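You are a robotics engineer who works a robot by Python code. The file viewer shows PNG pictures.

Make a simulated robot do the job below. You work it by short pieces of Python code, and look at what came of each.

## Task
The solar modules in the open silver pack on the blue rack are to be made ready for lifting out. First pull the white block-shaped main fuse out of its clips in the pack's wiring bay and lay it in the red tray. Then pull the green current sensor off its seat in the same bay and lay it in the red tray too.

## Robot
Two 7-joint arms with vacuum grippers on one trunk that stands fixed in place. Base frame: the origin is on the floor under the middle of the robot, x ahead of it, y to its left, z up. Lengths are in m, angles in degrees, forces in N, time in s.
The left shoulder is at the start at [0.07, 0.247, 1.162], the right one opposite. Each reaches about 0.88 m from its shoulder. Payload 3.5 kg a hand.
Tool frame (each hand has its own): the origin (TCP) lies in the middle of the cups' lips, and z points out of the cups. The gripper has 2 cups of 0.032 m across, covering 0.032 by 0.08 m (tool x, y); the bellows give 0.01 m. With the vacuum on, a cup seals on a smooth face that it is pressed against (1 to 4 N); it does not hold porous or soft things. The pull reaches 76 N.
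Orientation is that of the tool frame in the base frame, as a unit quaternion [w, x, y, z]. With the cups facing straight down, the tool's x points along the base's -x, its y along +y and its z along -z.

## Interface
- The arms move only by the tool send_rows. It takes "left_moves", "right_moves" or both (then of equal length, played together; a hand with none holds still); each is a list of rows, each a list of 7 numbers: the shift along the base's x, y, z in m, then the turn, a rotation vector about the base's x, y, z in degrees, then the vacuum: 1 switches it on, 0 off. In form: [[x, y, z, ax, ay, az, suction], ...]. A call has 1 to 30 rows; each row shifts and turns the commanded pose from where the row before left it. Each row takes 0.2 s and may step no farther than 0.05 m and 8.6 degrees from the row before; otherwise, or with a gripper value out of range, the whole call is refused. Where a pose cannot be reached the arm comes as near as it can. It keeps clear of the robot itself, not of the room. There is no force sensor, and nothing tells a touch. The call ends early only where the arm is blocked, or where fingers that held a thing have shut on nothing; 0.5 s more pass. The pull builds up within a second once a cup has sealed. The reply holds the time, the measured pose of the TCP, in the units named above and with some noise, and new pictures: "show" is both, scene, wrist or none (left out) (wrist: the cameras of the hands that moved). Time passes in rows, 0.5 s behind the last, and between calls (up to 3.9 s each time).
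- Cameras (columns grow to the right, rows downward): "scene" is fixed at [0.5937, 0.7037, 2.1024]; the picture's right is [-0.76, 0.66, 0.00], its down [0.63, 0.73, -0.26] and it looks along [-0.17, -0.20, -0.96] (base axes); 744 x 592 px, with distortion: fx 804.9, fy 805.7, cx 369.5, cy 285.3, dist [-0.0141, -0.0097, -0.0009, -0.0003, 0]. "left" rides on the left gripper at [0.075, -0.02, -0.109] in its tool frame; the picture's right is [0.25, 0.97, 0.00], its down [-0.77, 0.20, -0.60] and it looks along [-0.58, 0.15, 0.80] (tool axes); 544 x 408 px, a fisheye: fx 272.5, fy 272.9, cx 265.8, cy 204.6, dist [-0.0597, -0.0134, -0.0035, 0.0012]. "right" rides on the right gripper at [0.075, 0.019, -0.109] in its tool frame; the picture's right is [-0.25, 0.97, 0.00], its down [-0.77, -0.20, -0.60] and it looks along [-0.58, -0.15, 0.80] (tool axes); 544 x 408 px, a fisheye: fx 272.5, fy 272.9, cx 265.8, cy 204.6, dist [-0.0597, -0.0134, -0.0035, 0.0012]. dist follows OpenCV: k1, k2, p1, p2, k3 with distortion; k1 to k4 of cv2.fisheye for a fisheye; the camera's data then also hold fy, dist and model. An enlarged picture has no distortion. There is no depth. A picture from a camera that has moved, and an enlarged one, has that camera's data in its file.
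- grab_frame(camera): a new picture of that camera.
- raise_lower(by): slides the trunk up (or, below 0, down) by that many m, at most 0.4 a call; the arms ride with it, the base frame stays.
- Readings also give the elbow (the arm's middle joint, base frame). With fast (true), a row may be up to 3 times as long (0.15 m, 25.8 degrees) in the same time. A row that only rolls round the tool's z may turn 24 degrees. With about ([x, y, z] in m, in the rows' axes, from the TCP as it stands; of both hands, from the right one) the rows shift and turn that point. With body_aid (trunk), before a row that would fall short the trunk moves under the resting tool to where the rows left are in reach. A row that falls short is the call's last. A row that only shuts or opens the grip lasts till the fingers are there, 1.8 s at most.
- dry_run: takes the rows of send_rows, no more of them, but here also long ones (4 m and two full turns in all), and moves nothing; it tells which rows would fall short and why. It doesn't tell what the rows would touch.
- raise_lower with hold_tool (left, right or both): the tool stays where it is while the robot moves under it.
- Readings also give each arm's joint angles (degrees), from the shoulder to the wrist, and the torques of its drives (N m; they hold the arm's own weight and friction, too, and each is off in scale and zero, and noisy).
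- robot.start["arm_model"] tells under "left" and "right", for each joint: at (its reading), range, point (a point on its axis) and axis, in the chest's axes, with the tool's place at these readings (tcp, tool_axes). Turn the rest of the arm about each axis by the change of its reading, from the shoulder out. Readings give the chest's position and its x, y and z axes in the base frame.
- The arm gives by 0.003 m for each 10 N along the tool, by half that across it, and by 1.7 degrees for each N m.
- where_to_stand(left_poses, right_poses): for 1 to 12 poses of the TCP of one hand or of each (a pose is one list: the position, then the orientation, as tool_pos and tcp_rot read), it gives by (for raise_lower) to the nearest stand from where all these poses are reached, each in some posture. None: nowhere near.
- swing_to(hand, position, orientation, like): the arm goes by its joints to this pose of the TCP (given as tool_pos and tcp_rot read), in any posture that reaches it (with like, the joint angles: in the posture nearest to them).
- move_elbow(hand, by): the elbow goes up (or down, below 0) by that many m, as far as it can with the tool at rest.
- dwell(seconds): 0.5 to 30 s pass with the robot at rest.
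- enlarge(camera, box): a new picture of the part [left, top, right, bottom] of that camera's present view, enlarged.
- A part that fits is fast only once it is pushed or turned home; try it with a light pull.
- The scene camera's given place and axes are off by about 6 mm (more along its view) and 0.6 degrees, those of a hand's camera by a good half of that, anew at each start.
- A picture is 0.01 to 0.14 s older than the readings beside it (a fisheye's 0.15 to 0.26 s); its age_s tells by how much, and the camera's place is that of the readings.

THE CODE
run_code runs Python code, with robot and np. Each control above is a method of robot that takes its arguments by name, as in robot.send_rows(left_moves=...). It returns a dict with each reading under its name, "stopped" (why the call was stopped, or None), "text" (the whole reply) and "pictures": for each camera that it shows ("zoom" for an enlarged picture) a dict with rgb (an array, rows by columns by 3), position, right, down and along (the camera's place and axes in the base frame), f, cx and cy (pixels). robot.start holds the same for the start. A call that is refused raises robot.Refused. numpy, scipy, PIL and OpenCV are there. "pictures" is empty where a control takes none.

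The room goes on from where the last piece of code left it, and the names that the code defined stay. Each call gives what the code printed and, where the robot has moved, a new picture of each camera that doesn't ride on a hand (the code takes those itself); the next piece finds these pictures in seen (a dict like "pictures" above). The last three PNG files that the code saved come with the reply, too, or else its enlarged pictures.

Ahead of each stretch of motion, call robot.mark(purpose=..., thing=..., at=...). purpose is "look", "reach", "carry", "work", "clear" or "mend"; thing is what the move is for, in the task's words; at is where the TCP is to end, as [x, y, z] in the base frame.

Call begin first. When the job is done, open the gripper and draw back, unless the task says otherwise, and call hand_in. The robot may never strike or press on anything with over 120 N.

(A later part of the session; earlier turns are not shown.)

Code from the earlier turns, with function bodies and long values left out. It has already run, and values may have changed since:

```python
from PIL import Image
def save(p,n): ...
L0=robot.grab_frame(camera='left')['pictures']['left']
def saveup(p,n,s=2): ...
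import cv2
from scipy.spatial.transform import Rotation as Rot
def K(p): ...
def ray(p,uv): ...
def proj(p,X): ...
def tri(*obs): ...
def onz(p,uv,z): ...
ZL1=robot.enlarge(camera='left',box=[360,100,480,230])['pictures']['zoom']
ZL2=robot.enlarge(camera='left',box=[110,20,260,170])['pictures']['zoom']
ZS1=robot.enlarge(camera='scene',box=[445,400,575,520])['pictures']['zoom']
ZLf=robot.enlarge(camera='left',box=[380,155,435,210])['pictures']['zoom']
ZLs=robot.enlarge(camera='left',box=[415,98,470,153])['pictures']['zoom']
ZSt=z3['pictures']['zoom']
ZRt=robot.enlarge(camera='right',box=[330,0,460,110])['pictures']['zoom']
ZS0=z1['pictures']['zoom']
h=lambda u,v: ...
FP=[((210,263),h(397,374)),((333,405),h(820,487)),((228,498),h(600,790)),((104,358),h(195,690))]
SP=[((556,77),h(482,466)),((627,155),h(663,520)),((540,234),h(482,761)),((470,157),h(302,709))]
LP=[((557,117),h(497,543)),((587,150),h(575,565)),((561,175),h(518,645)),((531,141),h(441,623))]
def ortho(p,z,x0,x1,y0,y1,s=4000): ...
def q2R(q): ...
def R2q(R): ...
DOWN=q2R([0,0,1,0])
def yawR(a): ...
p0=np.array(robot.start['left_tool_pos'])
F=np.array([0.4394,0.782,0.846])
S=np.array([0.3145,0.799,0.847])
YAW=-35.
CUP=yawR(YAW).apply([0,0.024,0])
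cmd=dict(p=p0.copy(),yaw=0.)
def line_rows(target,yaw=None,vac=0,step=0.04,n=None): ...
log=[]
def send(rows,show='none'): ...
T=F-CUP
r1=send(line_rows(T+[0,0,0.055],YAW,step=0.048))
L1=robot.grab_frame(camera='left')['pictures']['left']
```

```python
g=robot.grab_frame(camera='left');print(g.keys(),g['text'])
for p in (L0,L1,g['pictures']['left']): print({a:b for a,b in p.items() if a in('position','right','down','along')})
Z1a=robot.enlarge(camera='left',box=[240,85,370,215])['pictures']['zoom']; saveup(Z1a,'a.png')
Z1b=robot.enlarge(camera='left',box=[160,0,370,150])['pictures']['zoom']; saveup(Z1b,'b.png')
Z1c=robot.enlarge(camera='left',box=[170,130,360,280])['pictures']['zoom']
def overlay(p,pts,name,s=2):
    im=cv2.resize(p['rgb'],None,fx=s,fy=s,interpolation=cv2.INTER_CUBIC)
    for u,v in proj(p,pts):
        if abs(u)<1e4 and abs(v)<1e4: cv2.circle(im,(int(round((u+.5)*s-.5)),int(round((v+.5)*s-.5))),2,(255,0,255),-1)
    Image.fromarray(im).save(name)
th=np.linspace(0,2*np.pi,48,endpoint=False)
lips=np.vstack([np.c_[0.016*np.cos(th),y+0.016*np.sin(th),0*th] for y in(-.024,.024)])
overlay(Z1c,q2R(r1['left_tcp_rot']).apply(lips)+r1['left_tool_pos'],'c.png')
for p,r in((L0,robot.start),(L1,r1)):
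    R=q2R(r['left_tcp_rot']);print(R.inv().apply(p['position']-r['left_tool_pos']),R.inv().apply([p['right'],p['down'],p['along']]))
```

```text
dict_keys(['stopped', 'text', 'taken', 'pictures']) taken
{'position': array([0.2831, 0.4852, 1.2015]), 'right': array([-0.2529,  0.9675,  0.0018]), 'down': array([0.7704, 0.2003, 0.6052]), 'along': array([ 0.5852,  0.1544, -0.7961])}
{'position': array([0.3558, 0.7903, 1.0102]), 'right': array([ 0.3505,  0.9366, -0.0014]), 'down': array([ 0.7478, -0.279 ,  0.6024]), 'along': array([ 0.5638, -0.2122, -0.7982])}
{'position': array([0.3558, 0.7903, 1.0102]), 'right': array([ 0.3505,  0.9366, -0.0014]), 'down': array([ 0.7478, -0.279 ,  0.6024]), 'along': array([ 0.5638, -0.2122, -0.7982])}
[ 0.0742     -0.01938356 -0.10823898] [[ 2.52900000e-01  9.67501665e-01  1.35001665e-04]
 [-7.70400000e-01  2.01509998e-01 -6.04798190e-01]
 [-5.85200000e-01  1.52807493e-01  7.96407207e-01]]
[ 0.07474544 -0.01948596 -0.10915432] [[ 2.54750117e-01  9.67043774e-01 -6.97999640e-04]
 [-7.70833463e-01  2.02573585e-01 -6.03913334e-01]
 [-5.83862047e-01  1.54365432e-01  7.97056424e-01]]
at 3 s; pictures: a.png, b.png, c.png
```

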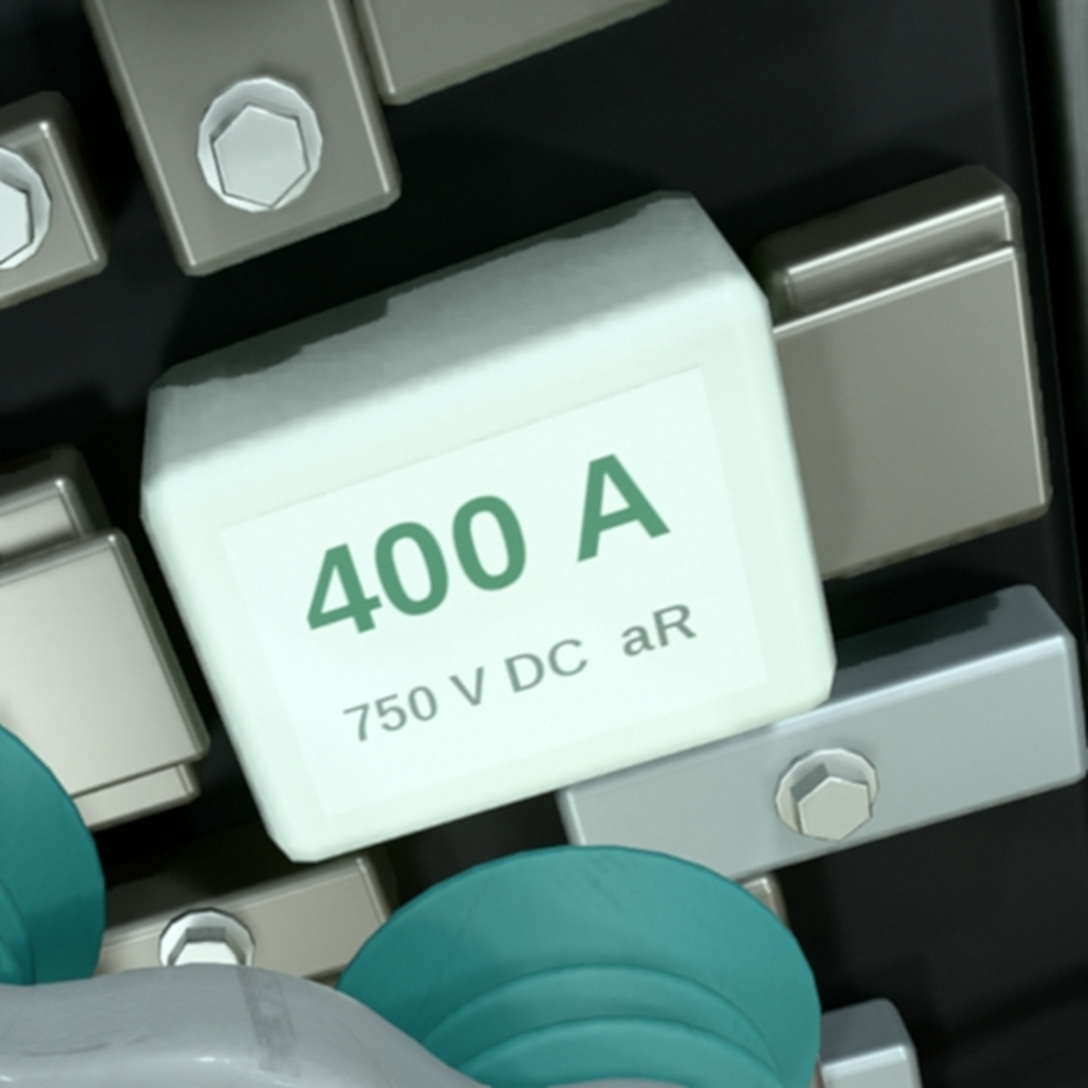

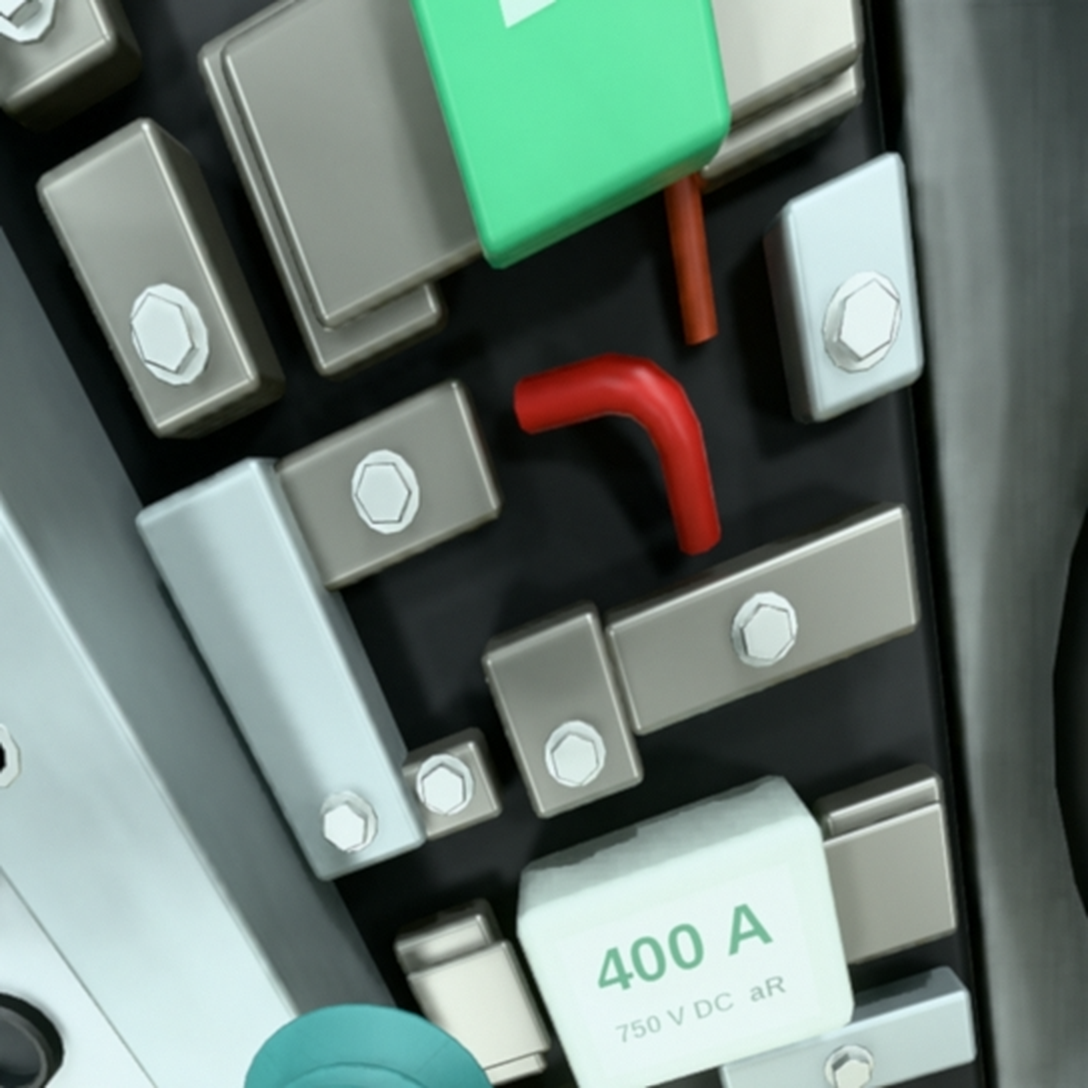

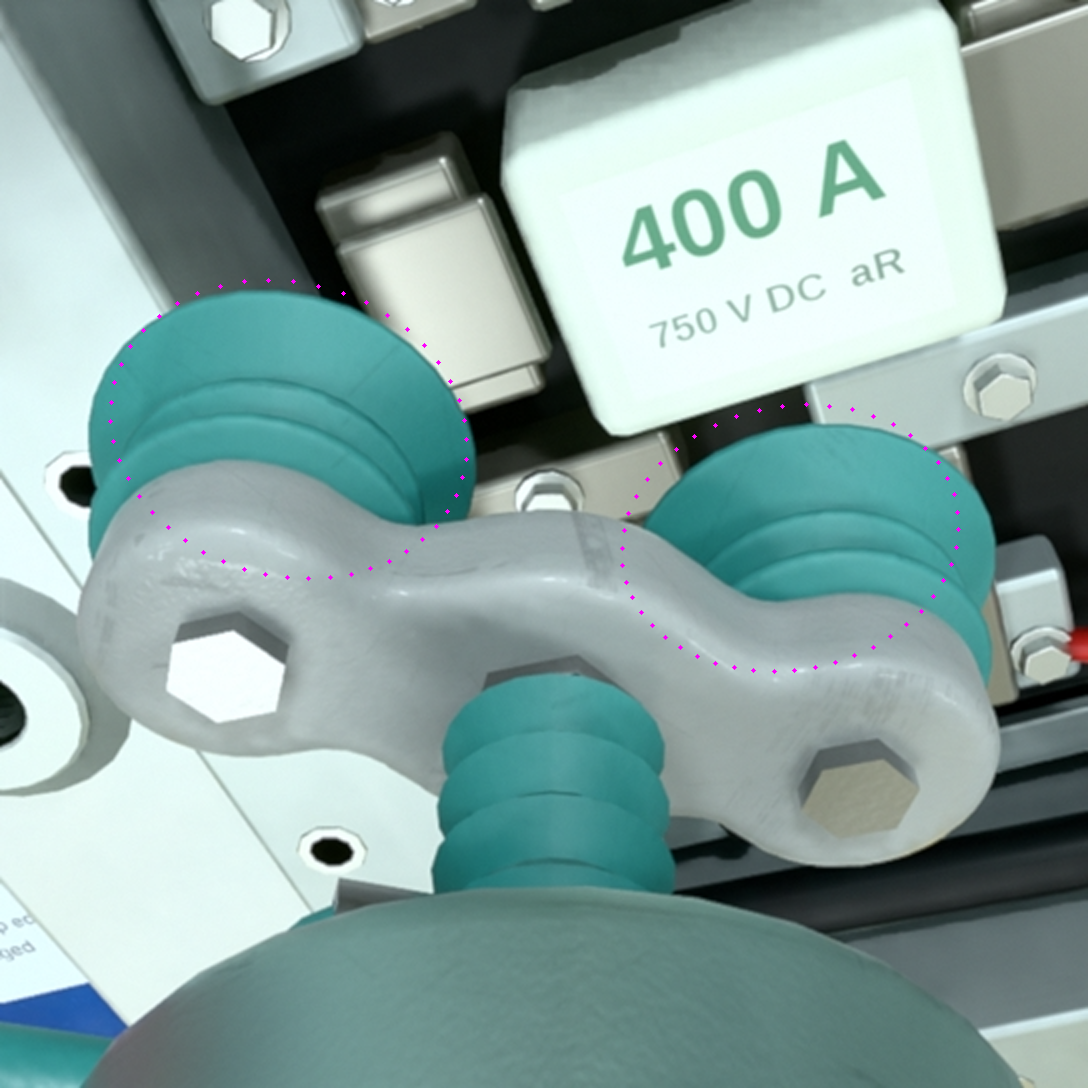

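```python
from scipy.optimize import least_squares
# lip contour points
def lip_pts(p,c,angs,rmin,rmax):
    im=p['rgb'].astype(float);m=((im[...,1]-im[...,0])/(im[...,1]+im[...,0]+30)).astype(np.float32)
    out=[]
    for a in np.radians(angs):
        rr=np.arange(rmin,rmax,.25);u=(c[0]+rr*np.cos(a)).astype(np.float32);v=(c[1]-rr*np.sin(a)).astype(np.float32)
        val=cv2.remap(m,u[None],v[None],cv2.INTER_LINEAR)[0]
        thr=(np.median(val[:20])+0.03)/2
        i=np.argmax(val<thr);out.append((u[i],v[i]))
    return np.array(out)
lipA=lip_pts(Z1c,h(283,445),np.arange(-10,181,8),55,115);lipB=lip_pts(Z1c,h(815,565),np.arange(0,160,8),50,110)
im=cv2.resize(Z1c['rgb'],None,fx=2,fy=2)
for u,v in np.vstack([lipA,lipB]): cv2.circle(im,(int(2*u+1),int(2*v+1)),2,(255,0,0),-1)
Image.fromarray(im).save('a.png')
views={'S':('scene',None),'L0':('left',0),'L1':('left',1),'R0':('right',2)}
OBS={
'A':[('S',ZS1,(296,268)),('L0',ZLf,h(622,226)),('L1',Z1a,h(261,157))],
'B':[('S',ZS1,(391,342)),('L0',ZLf,h(939,236)),('L1',Z1b,h(768,630))],
'C':[('S',ZS1,(176,540)),('L0',ZLf,h(447,852)),('L1',Z1a,h(835,809))],
'D':[('S',ZS1,(363,133)),('L0',ZLs,h(42,738)),('L1',Z1b,h(383,490))],
'E':[('S',ZS1,(516,323)),('L0',ZLs,h(412,890)),('L1',Z1b,h(868,315))],
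'G':[('S',ZS1,(243,204)),('L0',ZLf,h(411,136)),('L1',Z1b,h(442,787))],
'H':[('S',ZS1,(208,155)),('L1',Z1b,h(344,825))],
'fA':[('S',ZS1,(276,392)),('L0',ZLf,h(659,549)),('L1',Z1a,h(605,457))],
'f4':[('S',ZS1,(196,333)),('L0',ZLf,h(408,545)),('L1',Z1a,h(308,622))],
'f0a':[('S',ZS1,(223,350)),('L0',ZLf,h(496,545)),('L1',Z1a,h(411,569))],
'f0b':[('S',ZS1,(238,367)),('L0',ZLf,h(551,559)),('L1',Z1a,h(489,542))],
'cs':[('S',ZS1,(531,141)),('L0',ZLs,h(441,623)),('L1',Z1b,h(507,28))],
'h1':[('S',ZS0,(309,78)),('L0',ZL1,(103,227)),('L1',L1,h(261,207))],
'h2':[('S',ZS1,(45,139)),('L0',ZL1,(36,342))],
'h3':[('S',ZS0,(98,267)),('L1',Z1c,h(332,851))],
'h4':[('S',ZS0,(533,442)),('L0',ZL1,(357,362)),('L1',L1,h(897,131))],
'h5':[('S',ZS0,(620,491)),('L0',ZL1,(436,356)),('L1',L1,h(961,90))],
'h6':[('S',ZS0,(595,515)),('L0',ZL1,(412,379)),('L1',L1,h(969,131))],
't1':[('S',ZSt,(358,47)),('L0',ZL2,(184,128)),('R0',ZRt,h(107,580))],
't2':[('S',ZSt,(514,224)),('L0',ZL2,(463,211)),('R0',ZRt,h(438,463))],
't3':[('S',ZSt,(290,417)),('L0',ZL2,(417,499)),('R0',ZRt,h(345,900))],
't4':[('S',ZSt,(132,231)),('L0',ZL2,(207,451)),('R0',ZRt,h(106,961))],
'speck':[('S',ZSt,(325,271)),('L0',ZL2,(356,361)),('R0',ZRt,h(234,783))],
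}
for i,(a,b) in enumerate(LP[:3]): OBS['cs%d'%i]=[('S',ZS1,a),('L0',ZLs,b)]
def corr(p,d,e=None):
    M=np.array([p['right'],p['down'],p['along']]).T
    q=dict(p);pos=p['position']+M@d[:3];M=M@Rot.from_rotvec(d[3:6]).as_matrix()
    if e is not None: pos=pos+e[:3];M=Rot.from_rotvec(e[3:6]).as_matrix()@M
    q['position']=pos;q['right'],q['down'],q['along']=M.T;return q
# nominal left camera in the tool frame
CT=dict(Z1c);CT.update(position=np.array([0.0746,-0.0196,-0.1088]),right=np.array([.2538,.9673,0]),down=np.array([-.7706,.2020,-.6044]),along=np.array([-.5845,.1536,.7967]))
def BA(uselip=True):
    names=list(OBS);nv=max(v[1] for v in views.values() if v[1] is not None)+1
    X0=np.array([tri(*[(p,uv) for _,p,uv in OBS[n]])[0] for n in names])
    ci={'scene':0,'left':1,'right':2}
    def un(x): return x[:18].reshape(3,6),x[18:18+6*nv].reshape(nv,6),x[18+6*nv:].reshape(-1,3)
    def res(x):
        D,E,X=un(x);r=[]
        for n,P in zip(names,X):
            for v,p,uv in OBS[n]:
                c,k=views[v];q=corr(p,D[ci[c]],None if k is None else E[k])
                sg=(0.5 if p.get('model') else 1.0)*(2 if n[0]=='t' else 1)
                r+=list((proj(q,P)[0]-uv)/sg)
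        r+=list(D[0]/[.005,.005,.01,.008,.008,.008])+list((D[1:]/[.003,.003,.006,.005,.005,.005]).ravel())+list((E/[.0005,.0005,.0005,.001,.001,.001]).ravel())
        if uselip:
            q=corr(CT,D[1])
            for L,y in((lipA,-.024),(lipB,.024)):
                for uv in L:
                    o,d=ray(q,uv);P=o-d*o[2]/d[2];r.append((np.hypot(P[0],P[1]-y)-.016)/.0004)
        return np.array(r)
    s=least_squares(res,np.r_[np.zeros(18+6*nv),X0.ravel()],x_scale=1e-3,loss='soft_l1')
    D,E,X=un(s.x);cov=np.linalg.inv(s.jac.T@s.jac);sd=un(np.sqrt(np.diag(cov)))
    print('cost',s.cost,len(s.fun),'\nD',D.round(4),'\nsd',sd[0][1].round(4),'\nE',E.round(4))
    return D,E,dict(zip(names,X))
np.set_printoptions(suppress=True,linewidth=150)
for u in(False,True):
    D,E,PX=BA(u)
    print({k:v.round(4).tolist() for k,v in PX.items()})
```

```text
cost 32.02052184239872 180 
D [[-0.0012 -0.0027 -0.0029 -0.0052  0.0025  0.0031]
 [ 0.0001 -0.0006  0.002   0.0018 -0.0023 -0.0046]
 [ 0.0027  0.0001 -0.0009 -0.0005  0.0036  0.0009]] 
sd [0.0022 0.0026 0.0038 0.0036 0.0032 0.0044] 
E [[-0.0001 -0.      0.0001 -0.      0.     -0.0016]
 [ 0.     -0.     -0.0001 -0.0001  0.0001  0.002 ]
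 [ 0.      0.0001  0.      0.0001 -0.      0.    ]]
{'A': [0.3987, 0.7782, 0.8275], 'B': [0.3909, 0.815, 0.826], 'C': [0.4837, 0.8142, 0.8242], 'D': [0.3512, 0.7621, 0.8197], 'E': [0.357, 0.837, 0.8246], 'G': [0.3965, 0.7526, 0.8216], 'H': [0.395, 0.7337, 0.8264], 'fA': [0.4305, 0.7995, 0.8385], 'f4': [0.4367, 0.77, 0.839], 'f0a': [0.4346, 0.7802, 0.8389], 'f0b': [0.4346, 0.7876, 0.8389], 'cs': [0.3166, 0.7982, 0.8365], 'h1': [0.3601, 0.696, 0.8543], 'h2': [0.4348, 0.6957, 0.8562], 'h3': [0.5096, 0.6957, 0.8557], 'h4': [0.3995, 0.9072, 0.8482], 'h5': [0.383, 0.9536, 0.8471], 'h6': [0.401, 0.9534, 0.8473], 't1': [0.3158, 0.2619, 0.7248], 't2': [0.3151, 0.4387, 0.7202], 't3': [0.5308, 0.4395, 0.7244], 't4': [0.5296, 0.2621, 0.7295], 'speck': [0.4395, 0.3671, 0.6868], 'cs0': [0.3046, 0.798, 0.8361], 'cs1': [0.3044, 0.8118, 0.8362], 'cs2': [0.3165, 0.8119, 0.837]}
cost 43.1152172368825 224 
D [[-0.0014 -0.0014  0.004  -0.0056  0.0017  0.005 ]
 [-0.0001 -0.0016  0.0074  0.0034 -0.004  -0.0039]
 [ 0.0026 -0.0002  0.0017 -0.0006  0.0025  0.0006]] 
sd [0.0003 0.0004 0.0006 0.0033 0.0024 0.0028] 
E [[-0.0001 -0.0001  0.0001 -0.0001  0.0001 -0.0013]
 [ 0.0001  0.     -0.0001 -0.0001  0.      0.0024]
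 [ 0.      0.0001 -0.      0.0001 -0.      0.    ]]
{'A': [0.4006, 0.7772, 0.823], 'B': [0.3929, 0.814, 0.8215], 'C': [0.4854, 0.813, 0.8195], 'D': [0.3532, 0.7612, 0.8153], 'E': [0.3591, 0.836, 0.8201], 'G': [0.3984, 0.7517, 0.8171], 'H': [0.3968, 0.7328, 0.8219], 'fA': [0.4324, 0.7984, 0.8339], 'f4': [0.4385, 0.769, 0.8344], 'f0a': [0.4364, 0.7792, 0.8344], 'f0b': [0.4364, 0.7865, 0.8344], 'cs': [0.3188, 0.7973, 0.8322], 'h1': [0.362, 0.6953, 0.8499], 'h2': [0.4365, 0.6948, 0.8519], 'h3': [0.5111, 0.6947, 0.8509], 'h4': [0.4016, 0.906, 0.8435], 'h5': [0.3852, 0.9523, 0.8424], 'h6': [0.4031, 0.952, 0.8425], 't1': [0.317, 0.2619, 0.7205], 't2': [0.3165, 0.4386, 0.7167], 't3': [0.532, 0.439, 0.7205], 't4': [0.5307, 0.2619, 0.7252], 'speck': [0.4408, 0.3668, 0.6826], 'cs0': [0.3068, 0.7971, 0.8317], 'cs1': [0.3066, 0.8109, 0.8317], 'cs2': [0.3187, 0.8109, 0.8325]}
at 3 s; pictures: a.png
```

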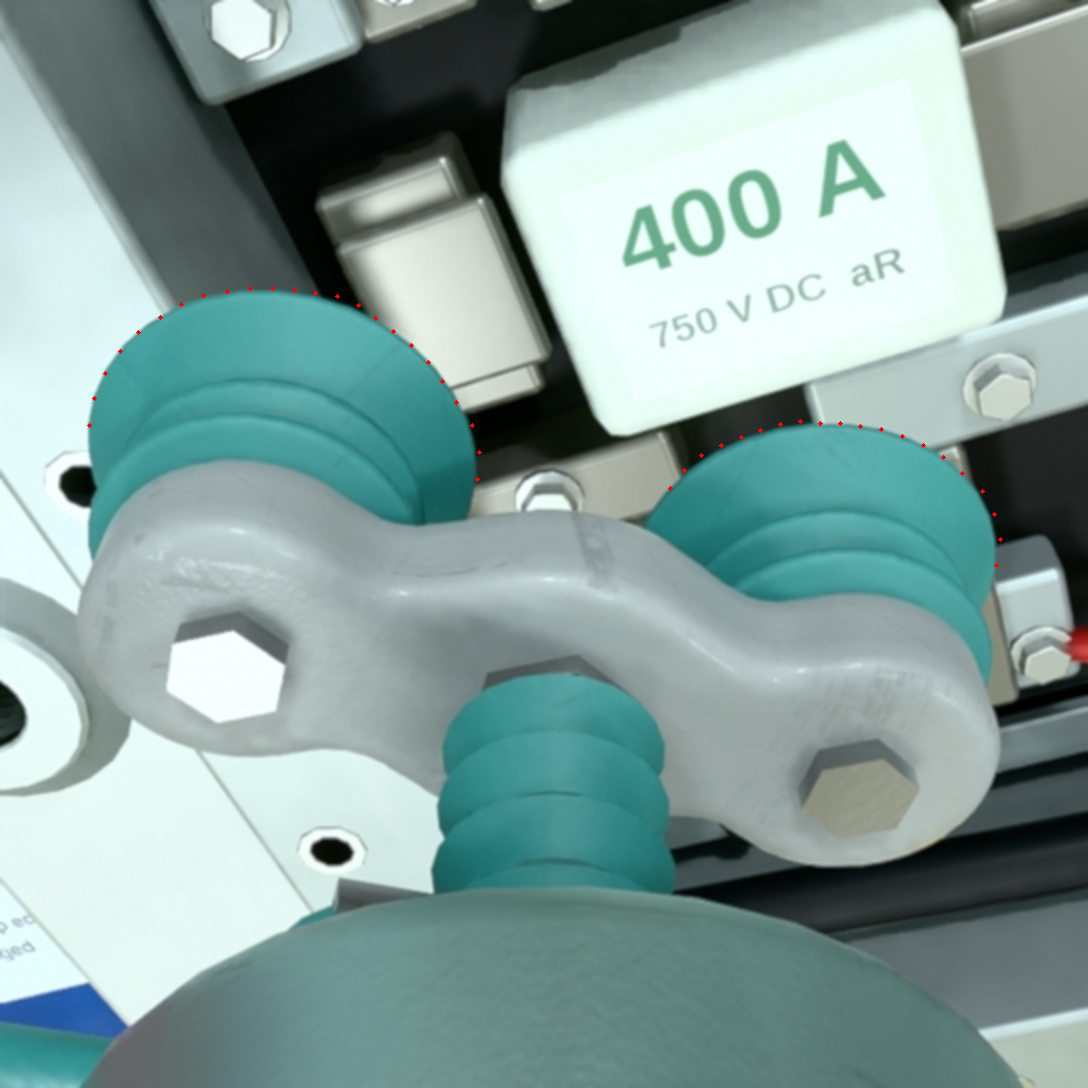

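```python
zf=0.8343
q=corr(Z1a,D[1],E[1])
lab=np.array([onz(q,h(*uv),zf) for uv in[(220,527),(701,366),(767,683),(331,815)]]);print(lab,lab.mean(0))
qs=corr(ZS1,D[0]);c=np.array([onz(qs,a,zf) for a,b in FP]);print(c,c.mean(0))
F=np.r_[lab.mean(0)[:2],zf]
off=np.array(r1['left_tool_pos'])-cmd['p'];print(off)
T=F-CUP
tgt=np.r_[T[:2]-off[:2]*0.7,0.848];print(tgt)
assert np.linalg.norm(tgt[:2]-cmd['p'][:2])<0.012
robot.mark(purpose='reach',thing='white main fuse',at=T.round(4).tolist())
r2=send(line_rows(tgt,n=4))
L2=robot.grab_frame(camera='left')['pictures']['left'];saveup(L2,'a.png')
Z2a=robot.enlarge(camera='left',box=[240,120,390,270])['pictures']['zoom']; saveup(Z2a,'b.png')
Z2b=robot.enlarge(camera='left',box=[160,10,380,190])['pictures']['zoom']; saveup(Z2b,'c.png')
for n in PX:
    print(n,[(proj(corr(p,D[1]),PX[n])[0]*2+.5).round() for p in(L2,Z2a,Z2b)])
```

```text
[[0.4267 0.7641 0.8343]
 [0.4272 0.8078 0.8343]
 [0.4593 0.8074 0.8343]
 [0.4589 0.764  0.8343]] [0.443025 0.785825 0.8343  ]
[[0.4213 0.7574 0.8343]
 [0.4222 0.8144 0.8343]
 [0.466  0.8132 0.8343]
 [0.4662 0.7568 0.8343]] [0.443925 0.78545  0.8343  ]
[ 0.00216583  0.00055965 -0.0001    ]
[0.42774308 0.7657736  0.848     ]
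t 4.0 stopped None cmd [0.4277 0.7658 0.848 ] pos [0.4277, 0.7667, 0.8473] rot [-0.001, 0.303, 0.953, -0.001] 
 q [105.1, 48.5, -39.9, 45.7, -43.3, -46.8, -55.6] 
 tau [14.81, -6.07, -2.51, -4.94, 0.0, 0.03, -0.05] chest [-0.0009, -0.0008, 1.1608]
A [array([543., 243.]), array([210.,  64.]), array([537., 755.])]
B [array([675., 169.]), array([ 690., -243.]), array([795., 590.])]
C [array([732., 444.]), array([854., 734.]), array([ 884., 1116.])]
D [array([412.,  94.]), array([-285., -586.]), array([270., 405.])]
E [array([715.,  27.]), array([  976., -1053.]), array([949., 154.])]
G [array([447., 261.]), array([-108.,  125.]), array([366., 788.])]
H [array([378., 289.]), array([-344.,  213.]), array([239., 835.])]
fA [array([667., 346.]), array([619., 408.]), array([757., 940.])]
f4 [array([563., 399.]), array([275., 584.]), array([ 572., 1035.])]
f0a [array([599., 381.]), array([390., 527.]), array([ 634., 1005.])]
f0b [array([626., 373.]), array([480., 500.]), array([682., 990.])]
cs [array([496., -82.]), array([  -14., -1934.]), array([ 416., -321.])]
h1 [array([165., 282.]), array([-1332.,    94.]), array([-293.,  772.])]
h2 [array([312., 504.]), array([-589.,  947.]), array([ 107., 1231.])]
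h3 [array([434., 633.]), array([-165., 1396.]), array([ 335., 1473.])]
h4 [array([991., 174.]), array([2755., -703.]), array([1907.,  343.])]
h5 [array([1045.,  126.]), array([ 4493., -1770.]), array([2842., -232.])]
h6 [array([1052.,  175.]), array([ 4059., -1134.]), array([2609.,  110.])]
t1 [array([ -1., 387.]), array([-3058.,   481.]), array([-1222.,   980.])]
t2 [array([ 50., 306.]), array([-2332.,    83.]), array([-832.,  765.])]
t3 [array([197., 524.]), array([-1132.,  1063.]), array([-186., 1293.])]
t4 [array([109., 548.]), array([-1762.,  1252.]), array([-525., 1395.])]
speck [array([113., 432.]), array([-1644.,   715.]), array([-462., 1106.])]
cs0 [array([ 476., -114.]), array([ -154., -2443.]), array([ 341., -594.])]
cs1 [array([ 536., -129.]), array([  201., -2715.]), array([ 532., -741.])]
cs2 [array([557., -98.]), array([  311., -2156.]), array([ 591., -440.])]
at 4 s; pictures: scene, a.png, b.png, c.png
```

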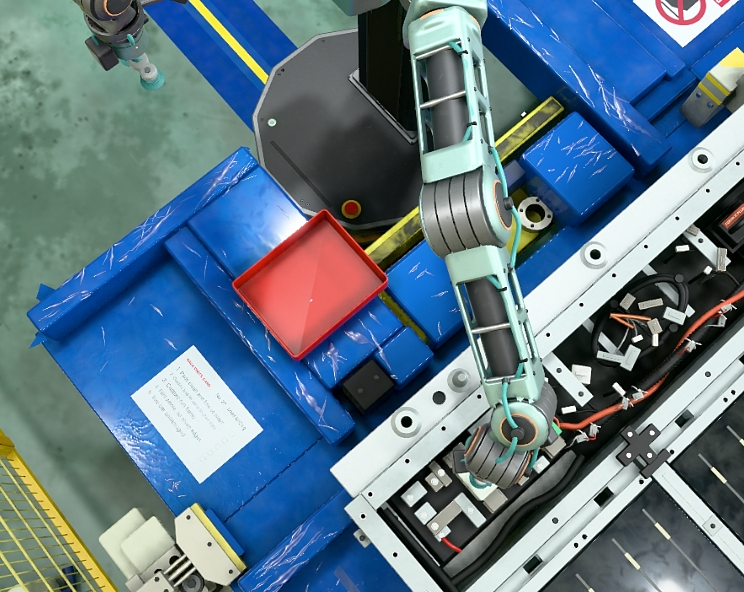

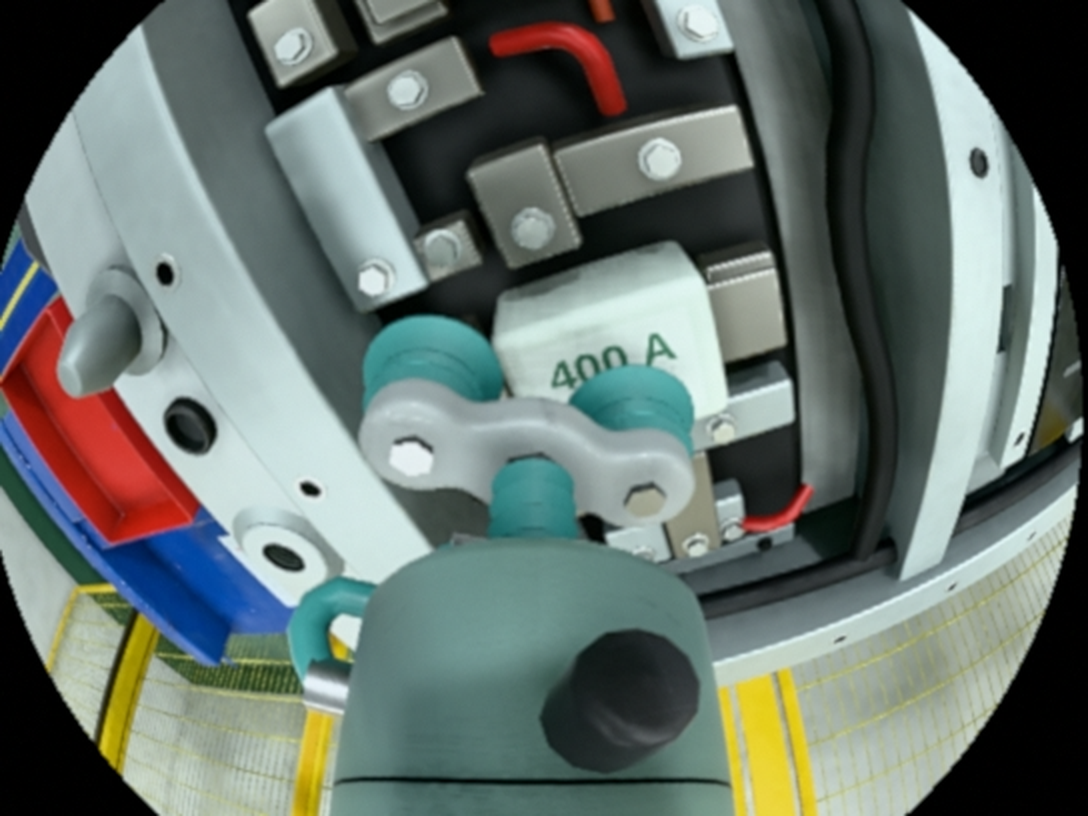

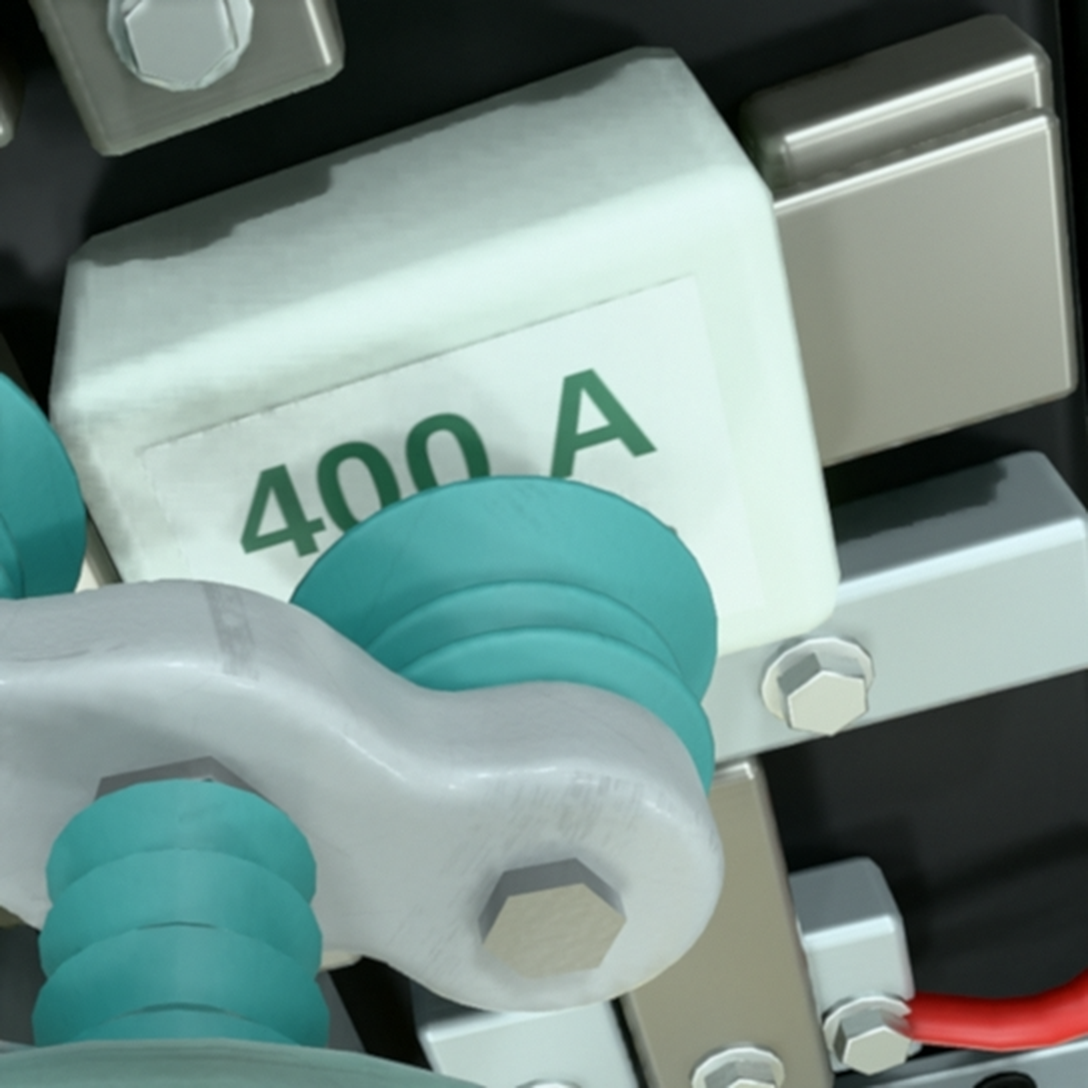

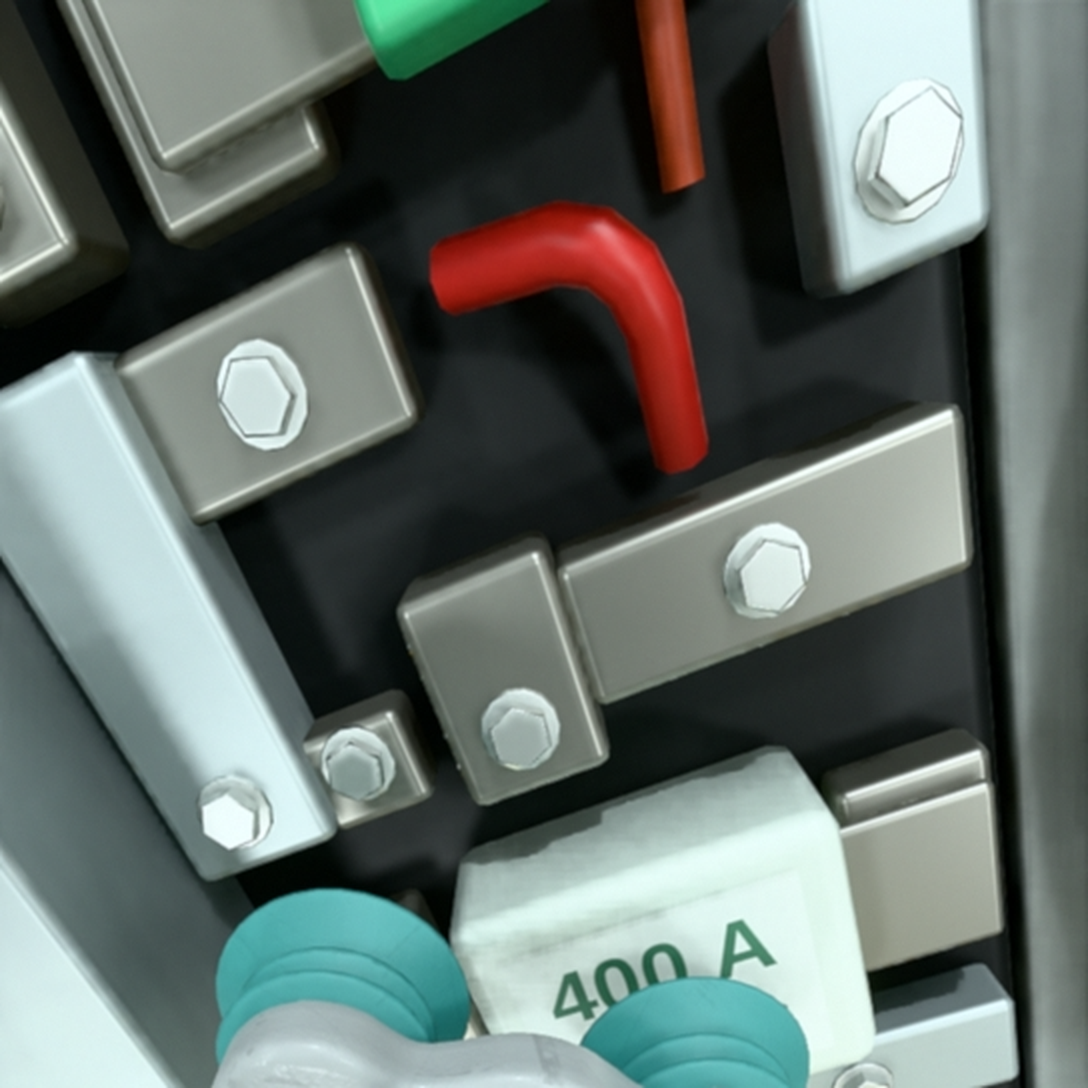

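```python
AM=robot.start['arm_model']['left']
def FK(r,jac=False):
    R=Rot.identity();t=np.zeros(3);ax=[];pt=[]
    for a,a0,P,A in zip(r['left_joint angles'],AM['at'],AM['point'],AM['axis']):
        P=np.array(P);A=np.array(A)/np.linalg.norm(A);ax.append(R.apply(A));pt.append(R.apply(P)+t)
        Ri=Rot.from_rotvec(A*np.radians(a-a0));t=t+R.apply(P-Ri.apply(P));R=R*Ri
    p=R.apply(AM['tcp'])+t
    if jac: return np.array([np.cross(a,p+CUP-q) for a,q in zip(ax,pt)])
    return p+r['chest position']
for r in(robot.start,r1,r2): print(FK(r).round(4),r['left_tool_pos'])
for p in(L1,L2): print(p['position']-yawR(YAW).apply(CT['position']))
views['L2']=('left',3)
for n,p,uv in[('A',Z2b,(522,737)),('B',Z2b,(773,569)),('C',Z2a,(826,704)),('D',Z2b,(256,396)),('E',Z2b,(920,144)),('G',Z2b,(353,768)),('H',Z2b,(229,819)),('fA',Z2a,(584,372)),('f4',Z2a,(242,547)),('h1',L2,(165,273)),('h2',L2,(311,489)),('h4',L2,(979,162))]:
    OBS[n].append(('L2',p,h(*uv)))
OBS['l1']=[('L1',Z1a,h(220,527)),('L2',Z2a,h(138,449))]
OBS['l2']=[('L1',Z1a,h(701,366)),('L2',Z2a,h(696,274))]
def BA(uselip=True,sp=0.0015,sr=0.002):
    names=list(OBS);nv=max(v[1] for v in views.values() if v[1] is not None)+1
    X0=np.array([tri(*[(p,uv) for _,p,uv in OBS[n]])[0] for n in names])
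    ci={'scene':0,'left':1,'right':2}
    def un(x): return x[:18].reshape(3,6),x[18:18+6*nv].reshape(nv,6),x[18+6*nv:].reshape(-1,3)
    def res(x):
        D,E,X=un(x);r=[]
        for n,P in zip(names,X):
            for v,p,uv in OBS[n]:
                c,k=views[v];q=corr(p,D[ci[c]],None if k is None else E[k])
                sg=(0.5 if p.get('model') else 1.0)*(2 if n[0]=='t' else 1)
                r+=list((proj(q,P)[0]-uv)/sg)
        r+=list(D[0]/[.005,.005,.01,.008,.008,.008])+list((D[1:]/[.003,.003,.006,.005,.005,.005]).ravel())+list((E/[sp,sp,sp,sr,sr,sr]).ravel())
        if uselip:
            q=corr(CT,D[1])
            for L,y in((lipA,-.024),(lipB,.024)):
                for uv in L:
                    o,d=ray(q,uv);P=o-d*o[2]/d[2];r.append((np.hypot(P[0],P[1]-y)-.0162)/.0004)
        return np.array(r)
    s=least_squares(res,np.r_[np.zeros(18+6*nv),X0.ravel()],x_scale=1e-3,loss='soft_l1')
    D,E,X=un(s.x)
    print('cost',s.cost,len(s.fun),'\nD',D.round(4),'\nE',E.round(4))
    return D,E,dict(zip(names,X))
for u in(False,True):
    D,E,PX=BA(u)
    print({k:v.round(4).tolist() for k,v in PX.items()})
    zf=np.mean([PX[k][2] for k in('fA','f4','f0a','f0b')])
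    lab=np.array([onz(corr(Z1a,D[1],E[1]),h(*uv),zf) for uv in[(220,527),(701,366),(767,683),(331,815)]]).mean(0)
    print('fuse',lab,'rel cup',lab-(np.array(r2['left_tool_pos'])+E[3,:3]+CUP))
```

```text
[0.3568 0.5029 1.0924] [0.3573, 0.5048, 1.0933]
[0.427  0.762  0.9012] [0.4278, 0.7629, 0.9009]
[0.4282 0.7655 0.8473] [0.4277, 0.7667, 0.8473]
[0.42815084 0.76356658 0.9014    ]
[0.42845084 0.76566658 0.847     ]
cost 37.552129839995615 218 
D [[-0.0006 -0.0008 -0.0058 -0.0027  0.002   0.0018]
 [ 0.0006 -0.0009  0.0007  0.0024 -0.0041 -0.0064]
 [ 0.0012 -0.0001 -0.0011 -0.0003  0.0022 -0.0002]] 
E [[-0.0006 -0.0003 -0.0002 -0.0002 -0.     -0.0015]
 [-0.0005 -0.0008 -0.0015 -0.0003  0.0001  0.0042]
 [ 0.      0.0003  0.      0.0002 -0.0001  0.0002]
 [ 0.0014  0.0009  0.0017 -0.0001  0.0004 -0.0004]]
{'A': [0.3973, 0.778, 0.8261], 'B': [0.3894, 0.815, 0.8244], 'C': [0.4826, 0.8143, 0.8229], 'D': [0.3499, 0.7616, 0.8187], 'E': [0.3555, 0.8371, 0.8231], 'G': [0.395, 0.7523, 0.8201], 'H': [0.3937, 0.7334, 0.8255], 'fA': [0.4292, 0.7994, 0.8373], 'f4': [0.4352, 0.7695, 0.838], 'f0a': [0.4334, 0.7801, 0.8377], 'f0b': [0.4333, 0.7875, 0.8376], 'cs': [0.315, 0.7979, 0.8355], 'h1': [0.3587, 0.6956, 0.8535], 'h2': [0.4337, 0.6957, 0.8541], 'h3': [0.5087, 0.6955, 0.8546], 'h4': [0.3978, 0.9077, 0.8461], 'h5': [0.3813, 0.954, 0.8453], 'h6': [0.3994, 0.9538, 0.8455], 't1': [0.3145, 0.2598, 0.7242], 't2': [0.3137, 0.4372, 0.7188], 't3': [0.5302, 0.4382, 0.723], 't4': [0.5291, 0.2602, 0.7286], 'speck': [0.4385, 0.3654, 0.6856], 'cs0': [0.3029, 0.7978, 0.8348], 'cs1': [0.3027, 0.8117, 0.8348], 'cs2': [0.3148, 0.8117, 0.8357], 'l1': [0.4233, 0.7649, 0.8384], 'l2': [0.4241, 0.8089, 0.8372]}
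fuse [0.439925 0.786825 0.8377  ] rel cup [-0.00292793 -0.00038943 -0.01130007]
cost 46.76930581507217 262 
D [[-0.0011  0.0004  0.001  -0.0034  0.0011  0.005 ]
 [ 0.0003 -0.0018  0.007   0.0028 -0.0067 -0.0046]
 [ 0.0009 -0.0003  0.0019 -0.0005  0.001  -0.0004]] 
E [[-0.0013 -0.0007 -0.0001 -0.0003  0.0002 -0.0012]
 [-0.0003 -0.0005 -0.0013 -0.0003 -0.      0.0045]
 [ 0.0001  0.0002 -0.0001  0.0001 -0.0001  0.0002]
 [ 0.0016  0.0011  0.0021 -0.0001  0.0003 -0.0003]]
{'A': [0.4001, 0.7768, 0.8212], 'B': [0.3923, 0.8137, 0.8195], 'C': [0.4853, 0.8127, 0.8178], 'D': [0.3527, 0.7605, 0.8138], 'E': [0.3586, 0.8358, 0.8181], 'G': [0.3977, 0.7511, 0.8152], 'H': [0.3964, 0.7322, 0.8206], 'fA': [0.4319, 0.798, 0.8323], 'f4': [0.4378, 0.7681, 0.8331], 'f0a': [0.436, 0.7787, 0.8327], 'f0b': [0.4361, 0.7861, 0.8326], 'cs': [0.318, 0.7968, 0.8305], 'h1': [0.3614, 0.6947, 0.8486], 'h2': [0.4362, 0.6945, 0.8492], 'h3': [0.511, 0.6941, 0.8496], 'h4': [0.4009, 0.9062, 0.841], 'h5': [0.3846, 0.9525, 0.8401], 'h6': [0.4026, 0.9523, 0.8403], 't1': [0.316, 0.2594, 0.7192], 't2': [0.3156, 0.4368, 0.7147], 't3': [0.5318, 0.4373, 0.7188], 't4': [0.5304, 0.2594, 0.7241], 'speck': [0.4403, 0.3647, 0.681], 'cs0': [0.3059, 0.7968, 0.8298], 'cs1': [0.3058, 0.8106, 0.8299], 'cs2': [0.3179, 0.8106, 0.8307], 'l1': [0.4259, 0.7636, 0.8334], 'l2': [0.4269, 0.8075, 0.8322]}
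fuse [0.442625 0.785425 0.8327  ] rel cup [-0.00044742 -0.00204018 -0.01666524]
at 4 s; pictures: none, as the robot has not moved
```

```python
tgt=cmd['p']+[-0.0003,-0.0015,-0.0205]
robot.mark(purpose='reach',thing='white main fuse',at=tgt.round(4).tolist())
rows=line_rows(tgt,n=4);rows[-1][6]=1
r3=send(rows+[[0,0,0,0,0,0,1]]*2)
print(r3['text'])
Z3a=robot.enlarge(camera='left',box=[240,120,390,270])['pictures']['zoom']; saveup(Z3a,'b.png')
L3=robot.grab_frame(camera='left')['pictures']['left'];saveup(L3,'a.png')
```

```text
t 5.5 stopped None cmd [0.4274 0.7643 0.8275] pos [0.4285, 0.7645, 0.8275] rot [0.005, 0.303, 0.953, 0.005] 
 q [102.2, 48.5, -38.4, 45.8, -42.6, -44.0, -56.0] 
 tau [-0.22, -1.61, 1.1, 2.75, -0.06, 0.12, 0.08] chest [0.0009, -0.0005, 1.1622]
time_s: 5.5
left_tool_pos: [0.4285, 0.7645, 0.8275]
left_tcp_rot: [0.005, 0.303, 0.953, 0.005]
left_joint angles: [102.2, 48.5, -38.4, 45.8, -42.6, -44.0, -56.0]
left_joint torques: [-0.22, -1.61, 1.1, 2.75, -0.06, 0.12, 0.08]
left_elbow: [0.2922, 0.526, 1.1817]
right_tool_pos: [0.4533, 0.0658, 1.1184]
right_tcp_rot: [0.0, -0.001, 1.0, 0.001]
right_joint angles: [139.6, -6.7, 65.3, 88.8, 58.7, -49.8, 8.6]
right_joint torques: [17.24, 8.82, 4.39, -9.41, 0.02, 0.0, -0.03]
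right_elbow: [0.3075, -0.1772, 1.4211]
left joints allow a turn about the tool's z of: [150.0, -330.0]
trunk travel left (down, up): [-0.658, 0.182]
chest position: [0.0009, -0.0005, 1.1622]
chest axes: [[1.0, 0.0003, 0.0004], [-0.0003, 1.0, 0.0004], [-0.0004, -0.0004, 1.0]]
at 6 s; pictures: scene, b.png, a.png
```

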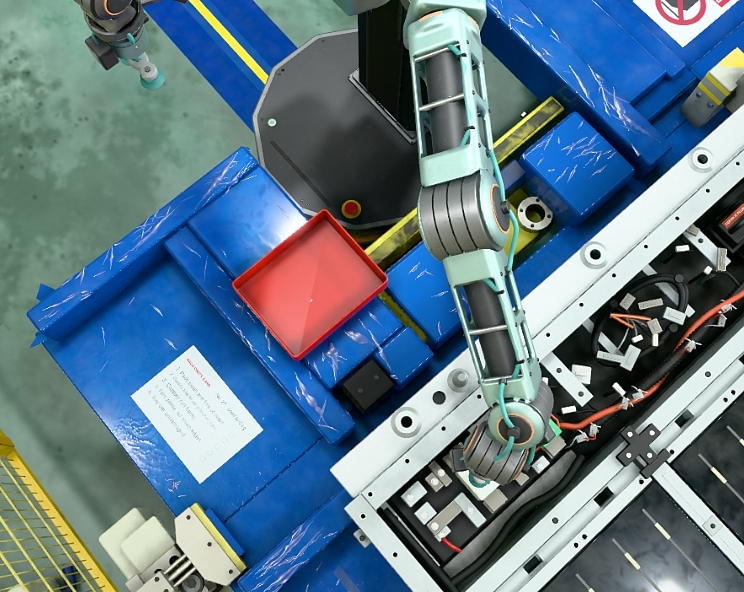

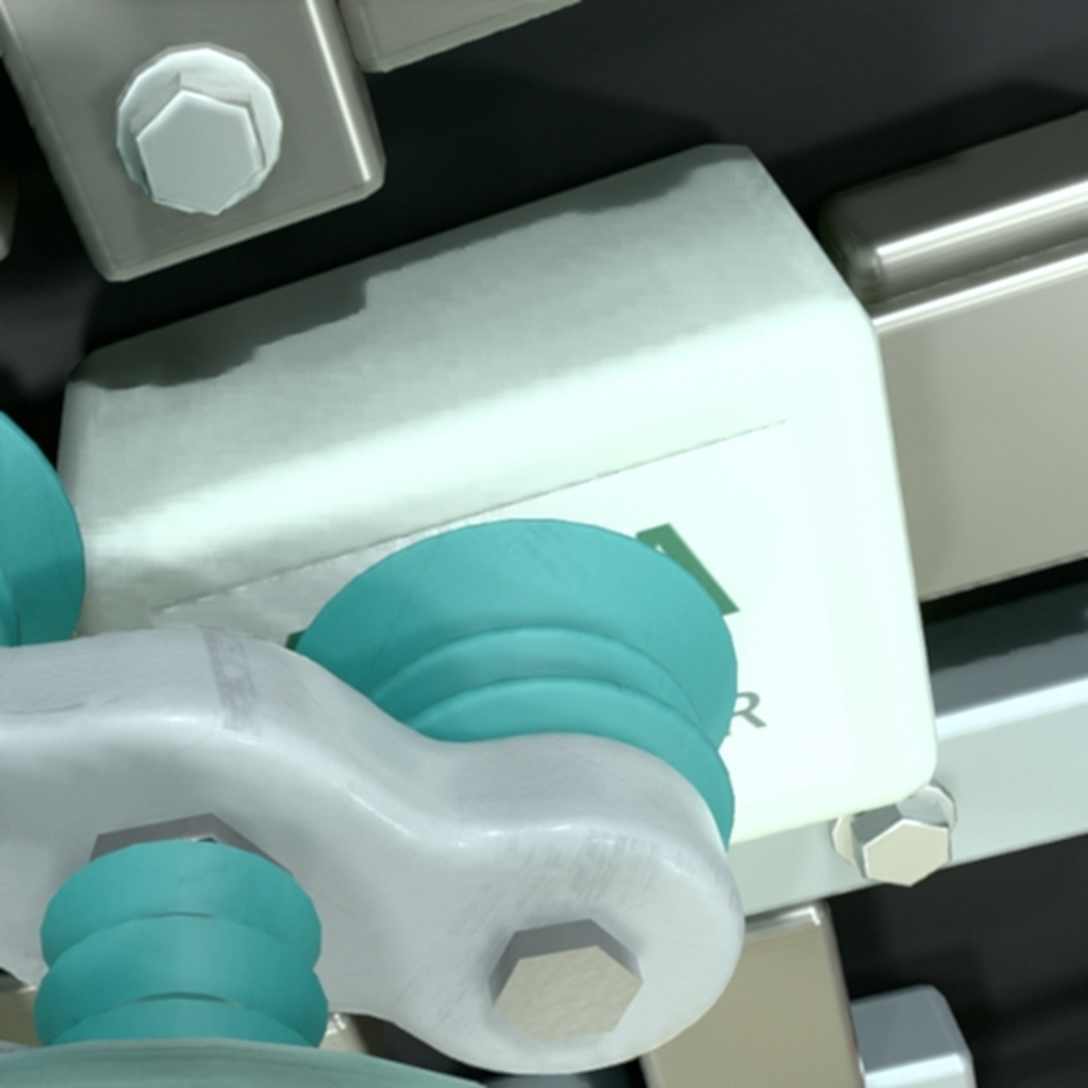

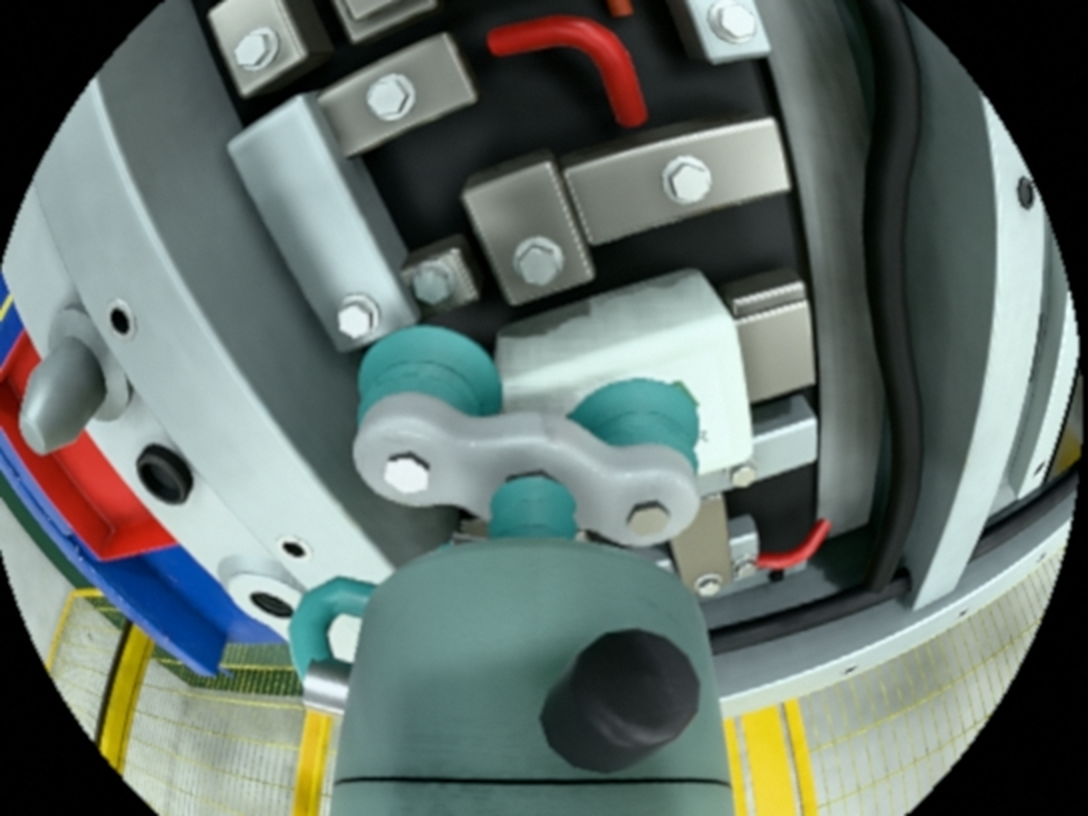

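```python
def force(r,ref):
    J=FK(r,True);dt=np.array(r['left_joint torques'])-np.array(ref['left_joint torques'])
    return (-np.linalg.lstsq(J[:6],dt[:6],rcond=None)[0]).round(1),(-dt[:4]/J[:4,2]).round(1)
print(force(r3,r2))
def toolcam(p):
    q=dict(p);q.update({k:CT[k] for k in('position','right','down','along')});return corr(q,D[1])
def axis_z(p,uv,y=0.024):
    o,d=ray(toolcam(p),uv);t=-((o[:2]-[0,y])@d[:2])/(d[:2]@d[:2]);return (o+t*d).round(4)
print(axis_z(Z2a,h(553,930)),axis_z(Z3a,h(567,996)))
tgt=cmd['p']+[0,0,0.035]
robot.mark(purpose='work',thing='white main fuse',at=tgt.round(4).tolist())
r4=send([[0,0,dz,0,0,0,1] for dz in(0.002,0.003,0.004,0.004,0.004,0.005,0.006,0.007)])
print(force(r4,r2))
Z4a=robot.enlarge(camera='left',box=[240,120,390,270])['pictures']['zoom']; saveup(Z4a,'b.png')
L4=robot.grab_frame(camera='left')['pictures']['left'];saveup(L4,'a.png')
```

```text
(array([-6.3, -7.4, 45.3]), array([40.4, 39.3, 52. , 29.6]))
[-0.0001  0.0239 -0.0273] [-0.0001  0.0238 -0.0325]
t 8.7 stopped None cmd [0.4274 0.7643 0.8625] pos [0.4273, 0.7643, 0.8651] rot [0.001, 0.302, 0.953, 0.002] 
 q [108.7, 46.7, -44.1, 49.5, -44.2, -45.4, -55.8] 
 tau [1.34, -1.15, 0.2, 4.11, -0.63, -1.04, 0.04] chest [0.0011, 0.0004, 1.1615]
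(array([-0.3,  1.2, 35.1]), array([36.4, 28.6, 34. , 34.8]))
at 9 s; pictures: scene, b.png, a.png
```

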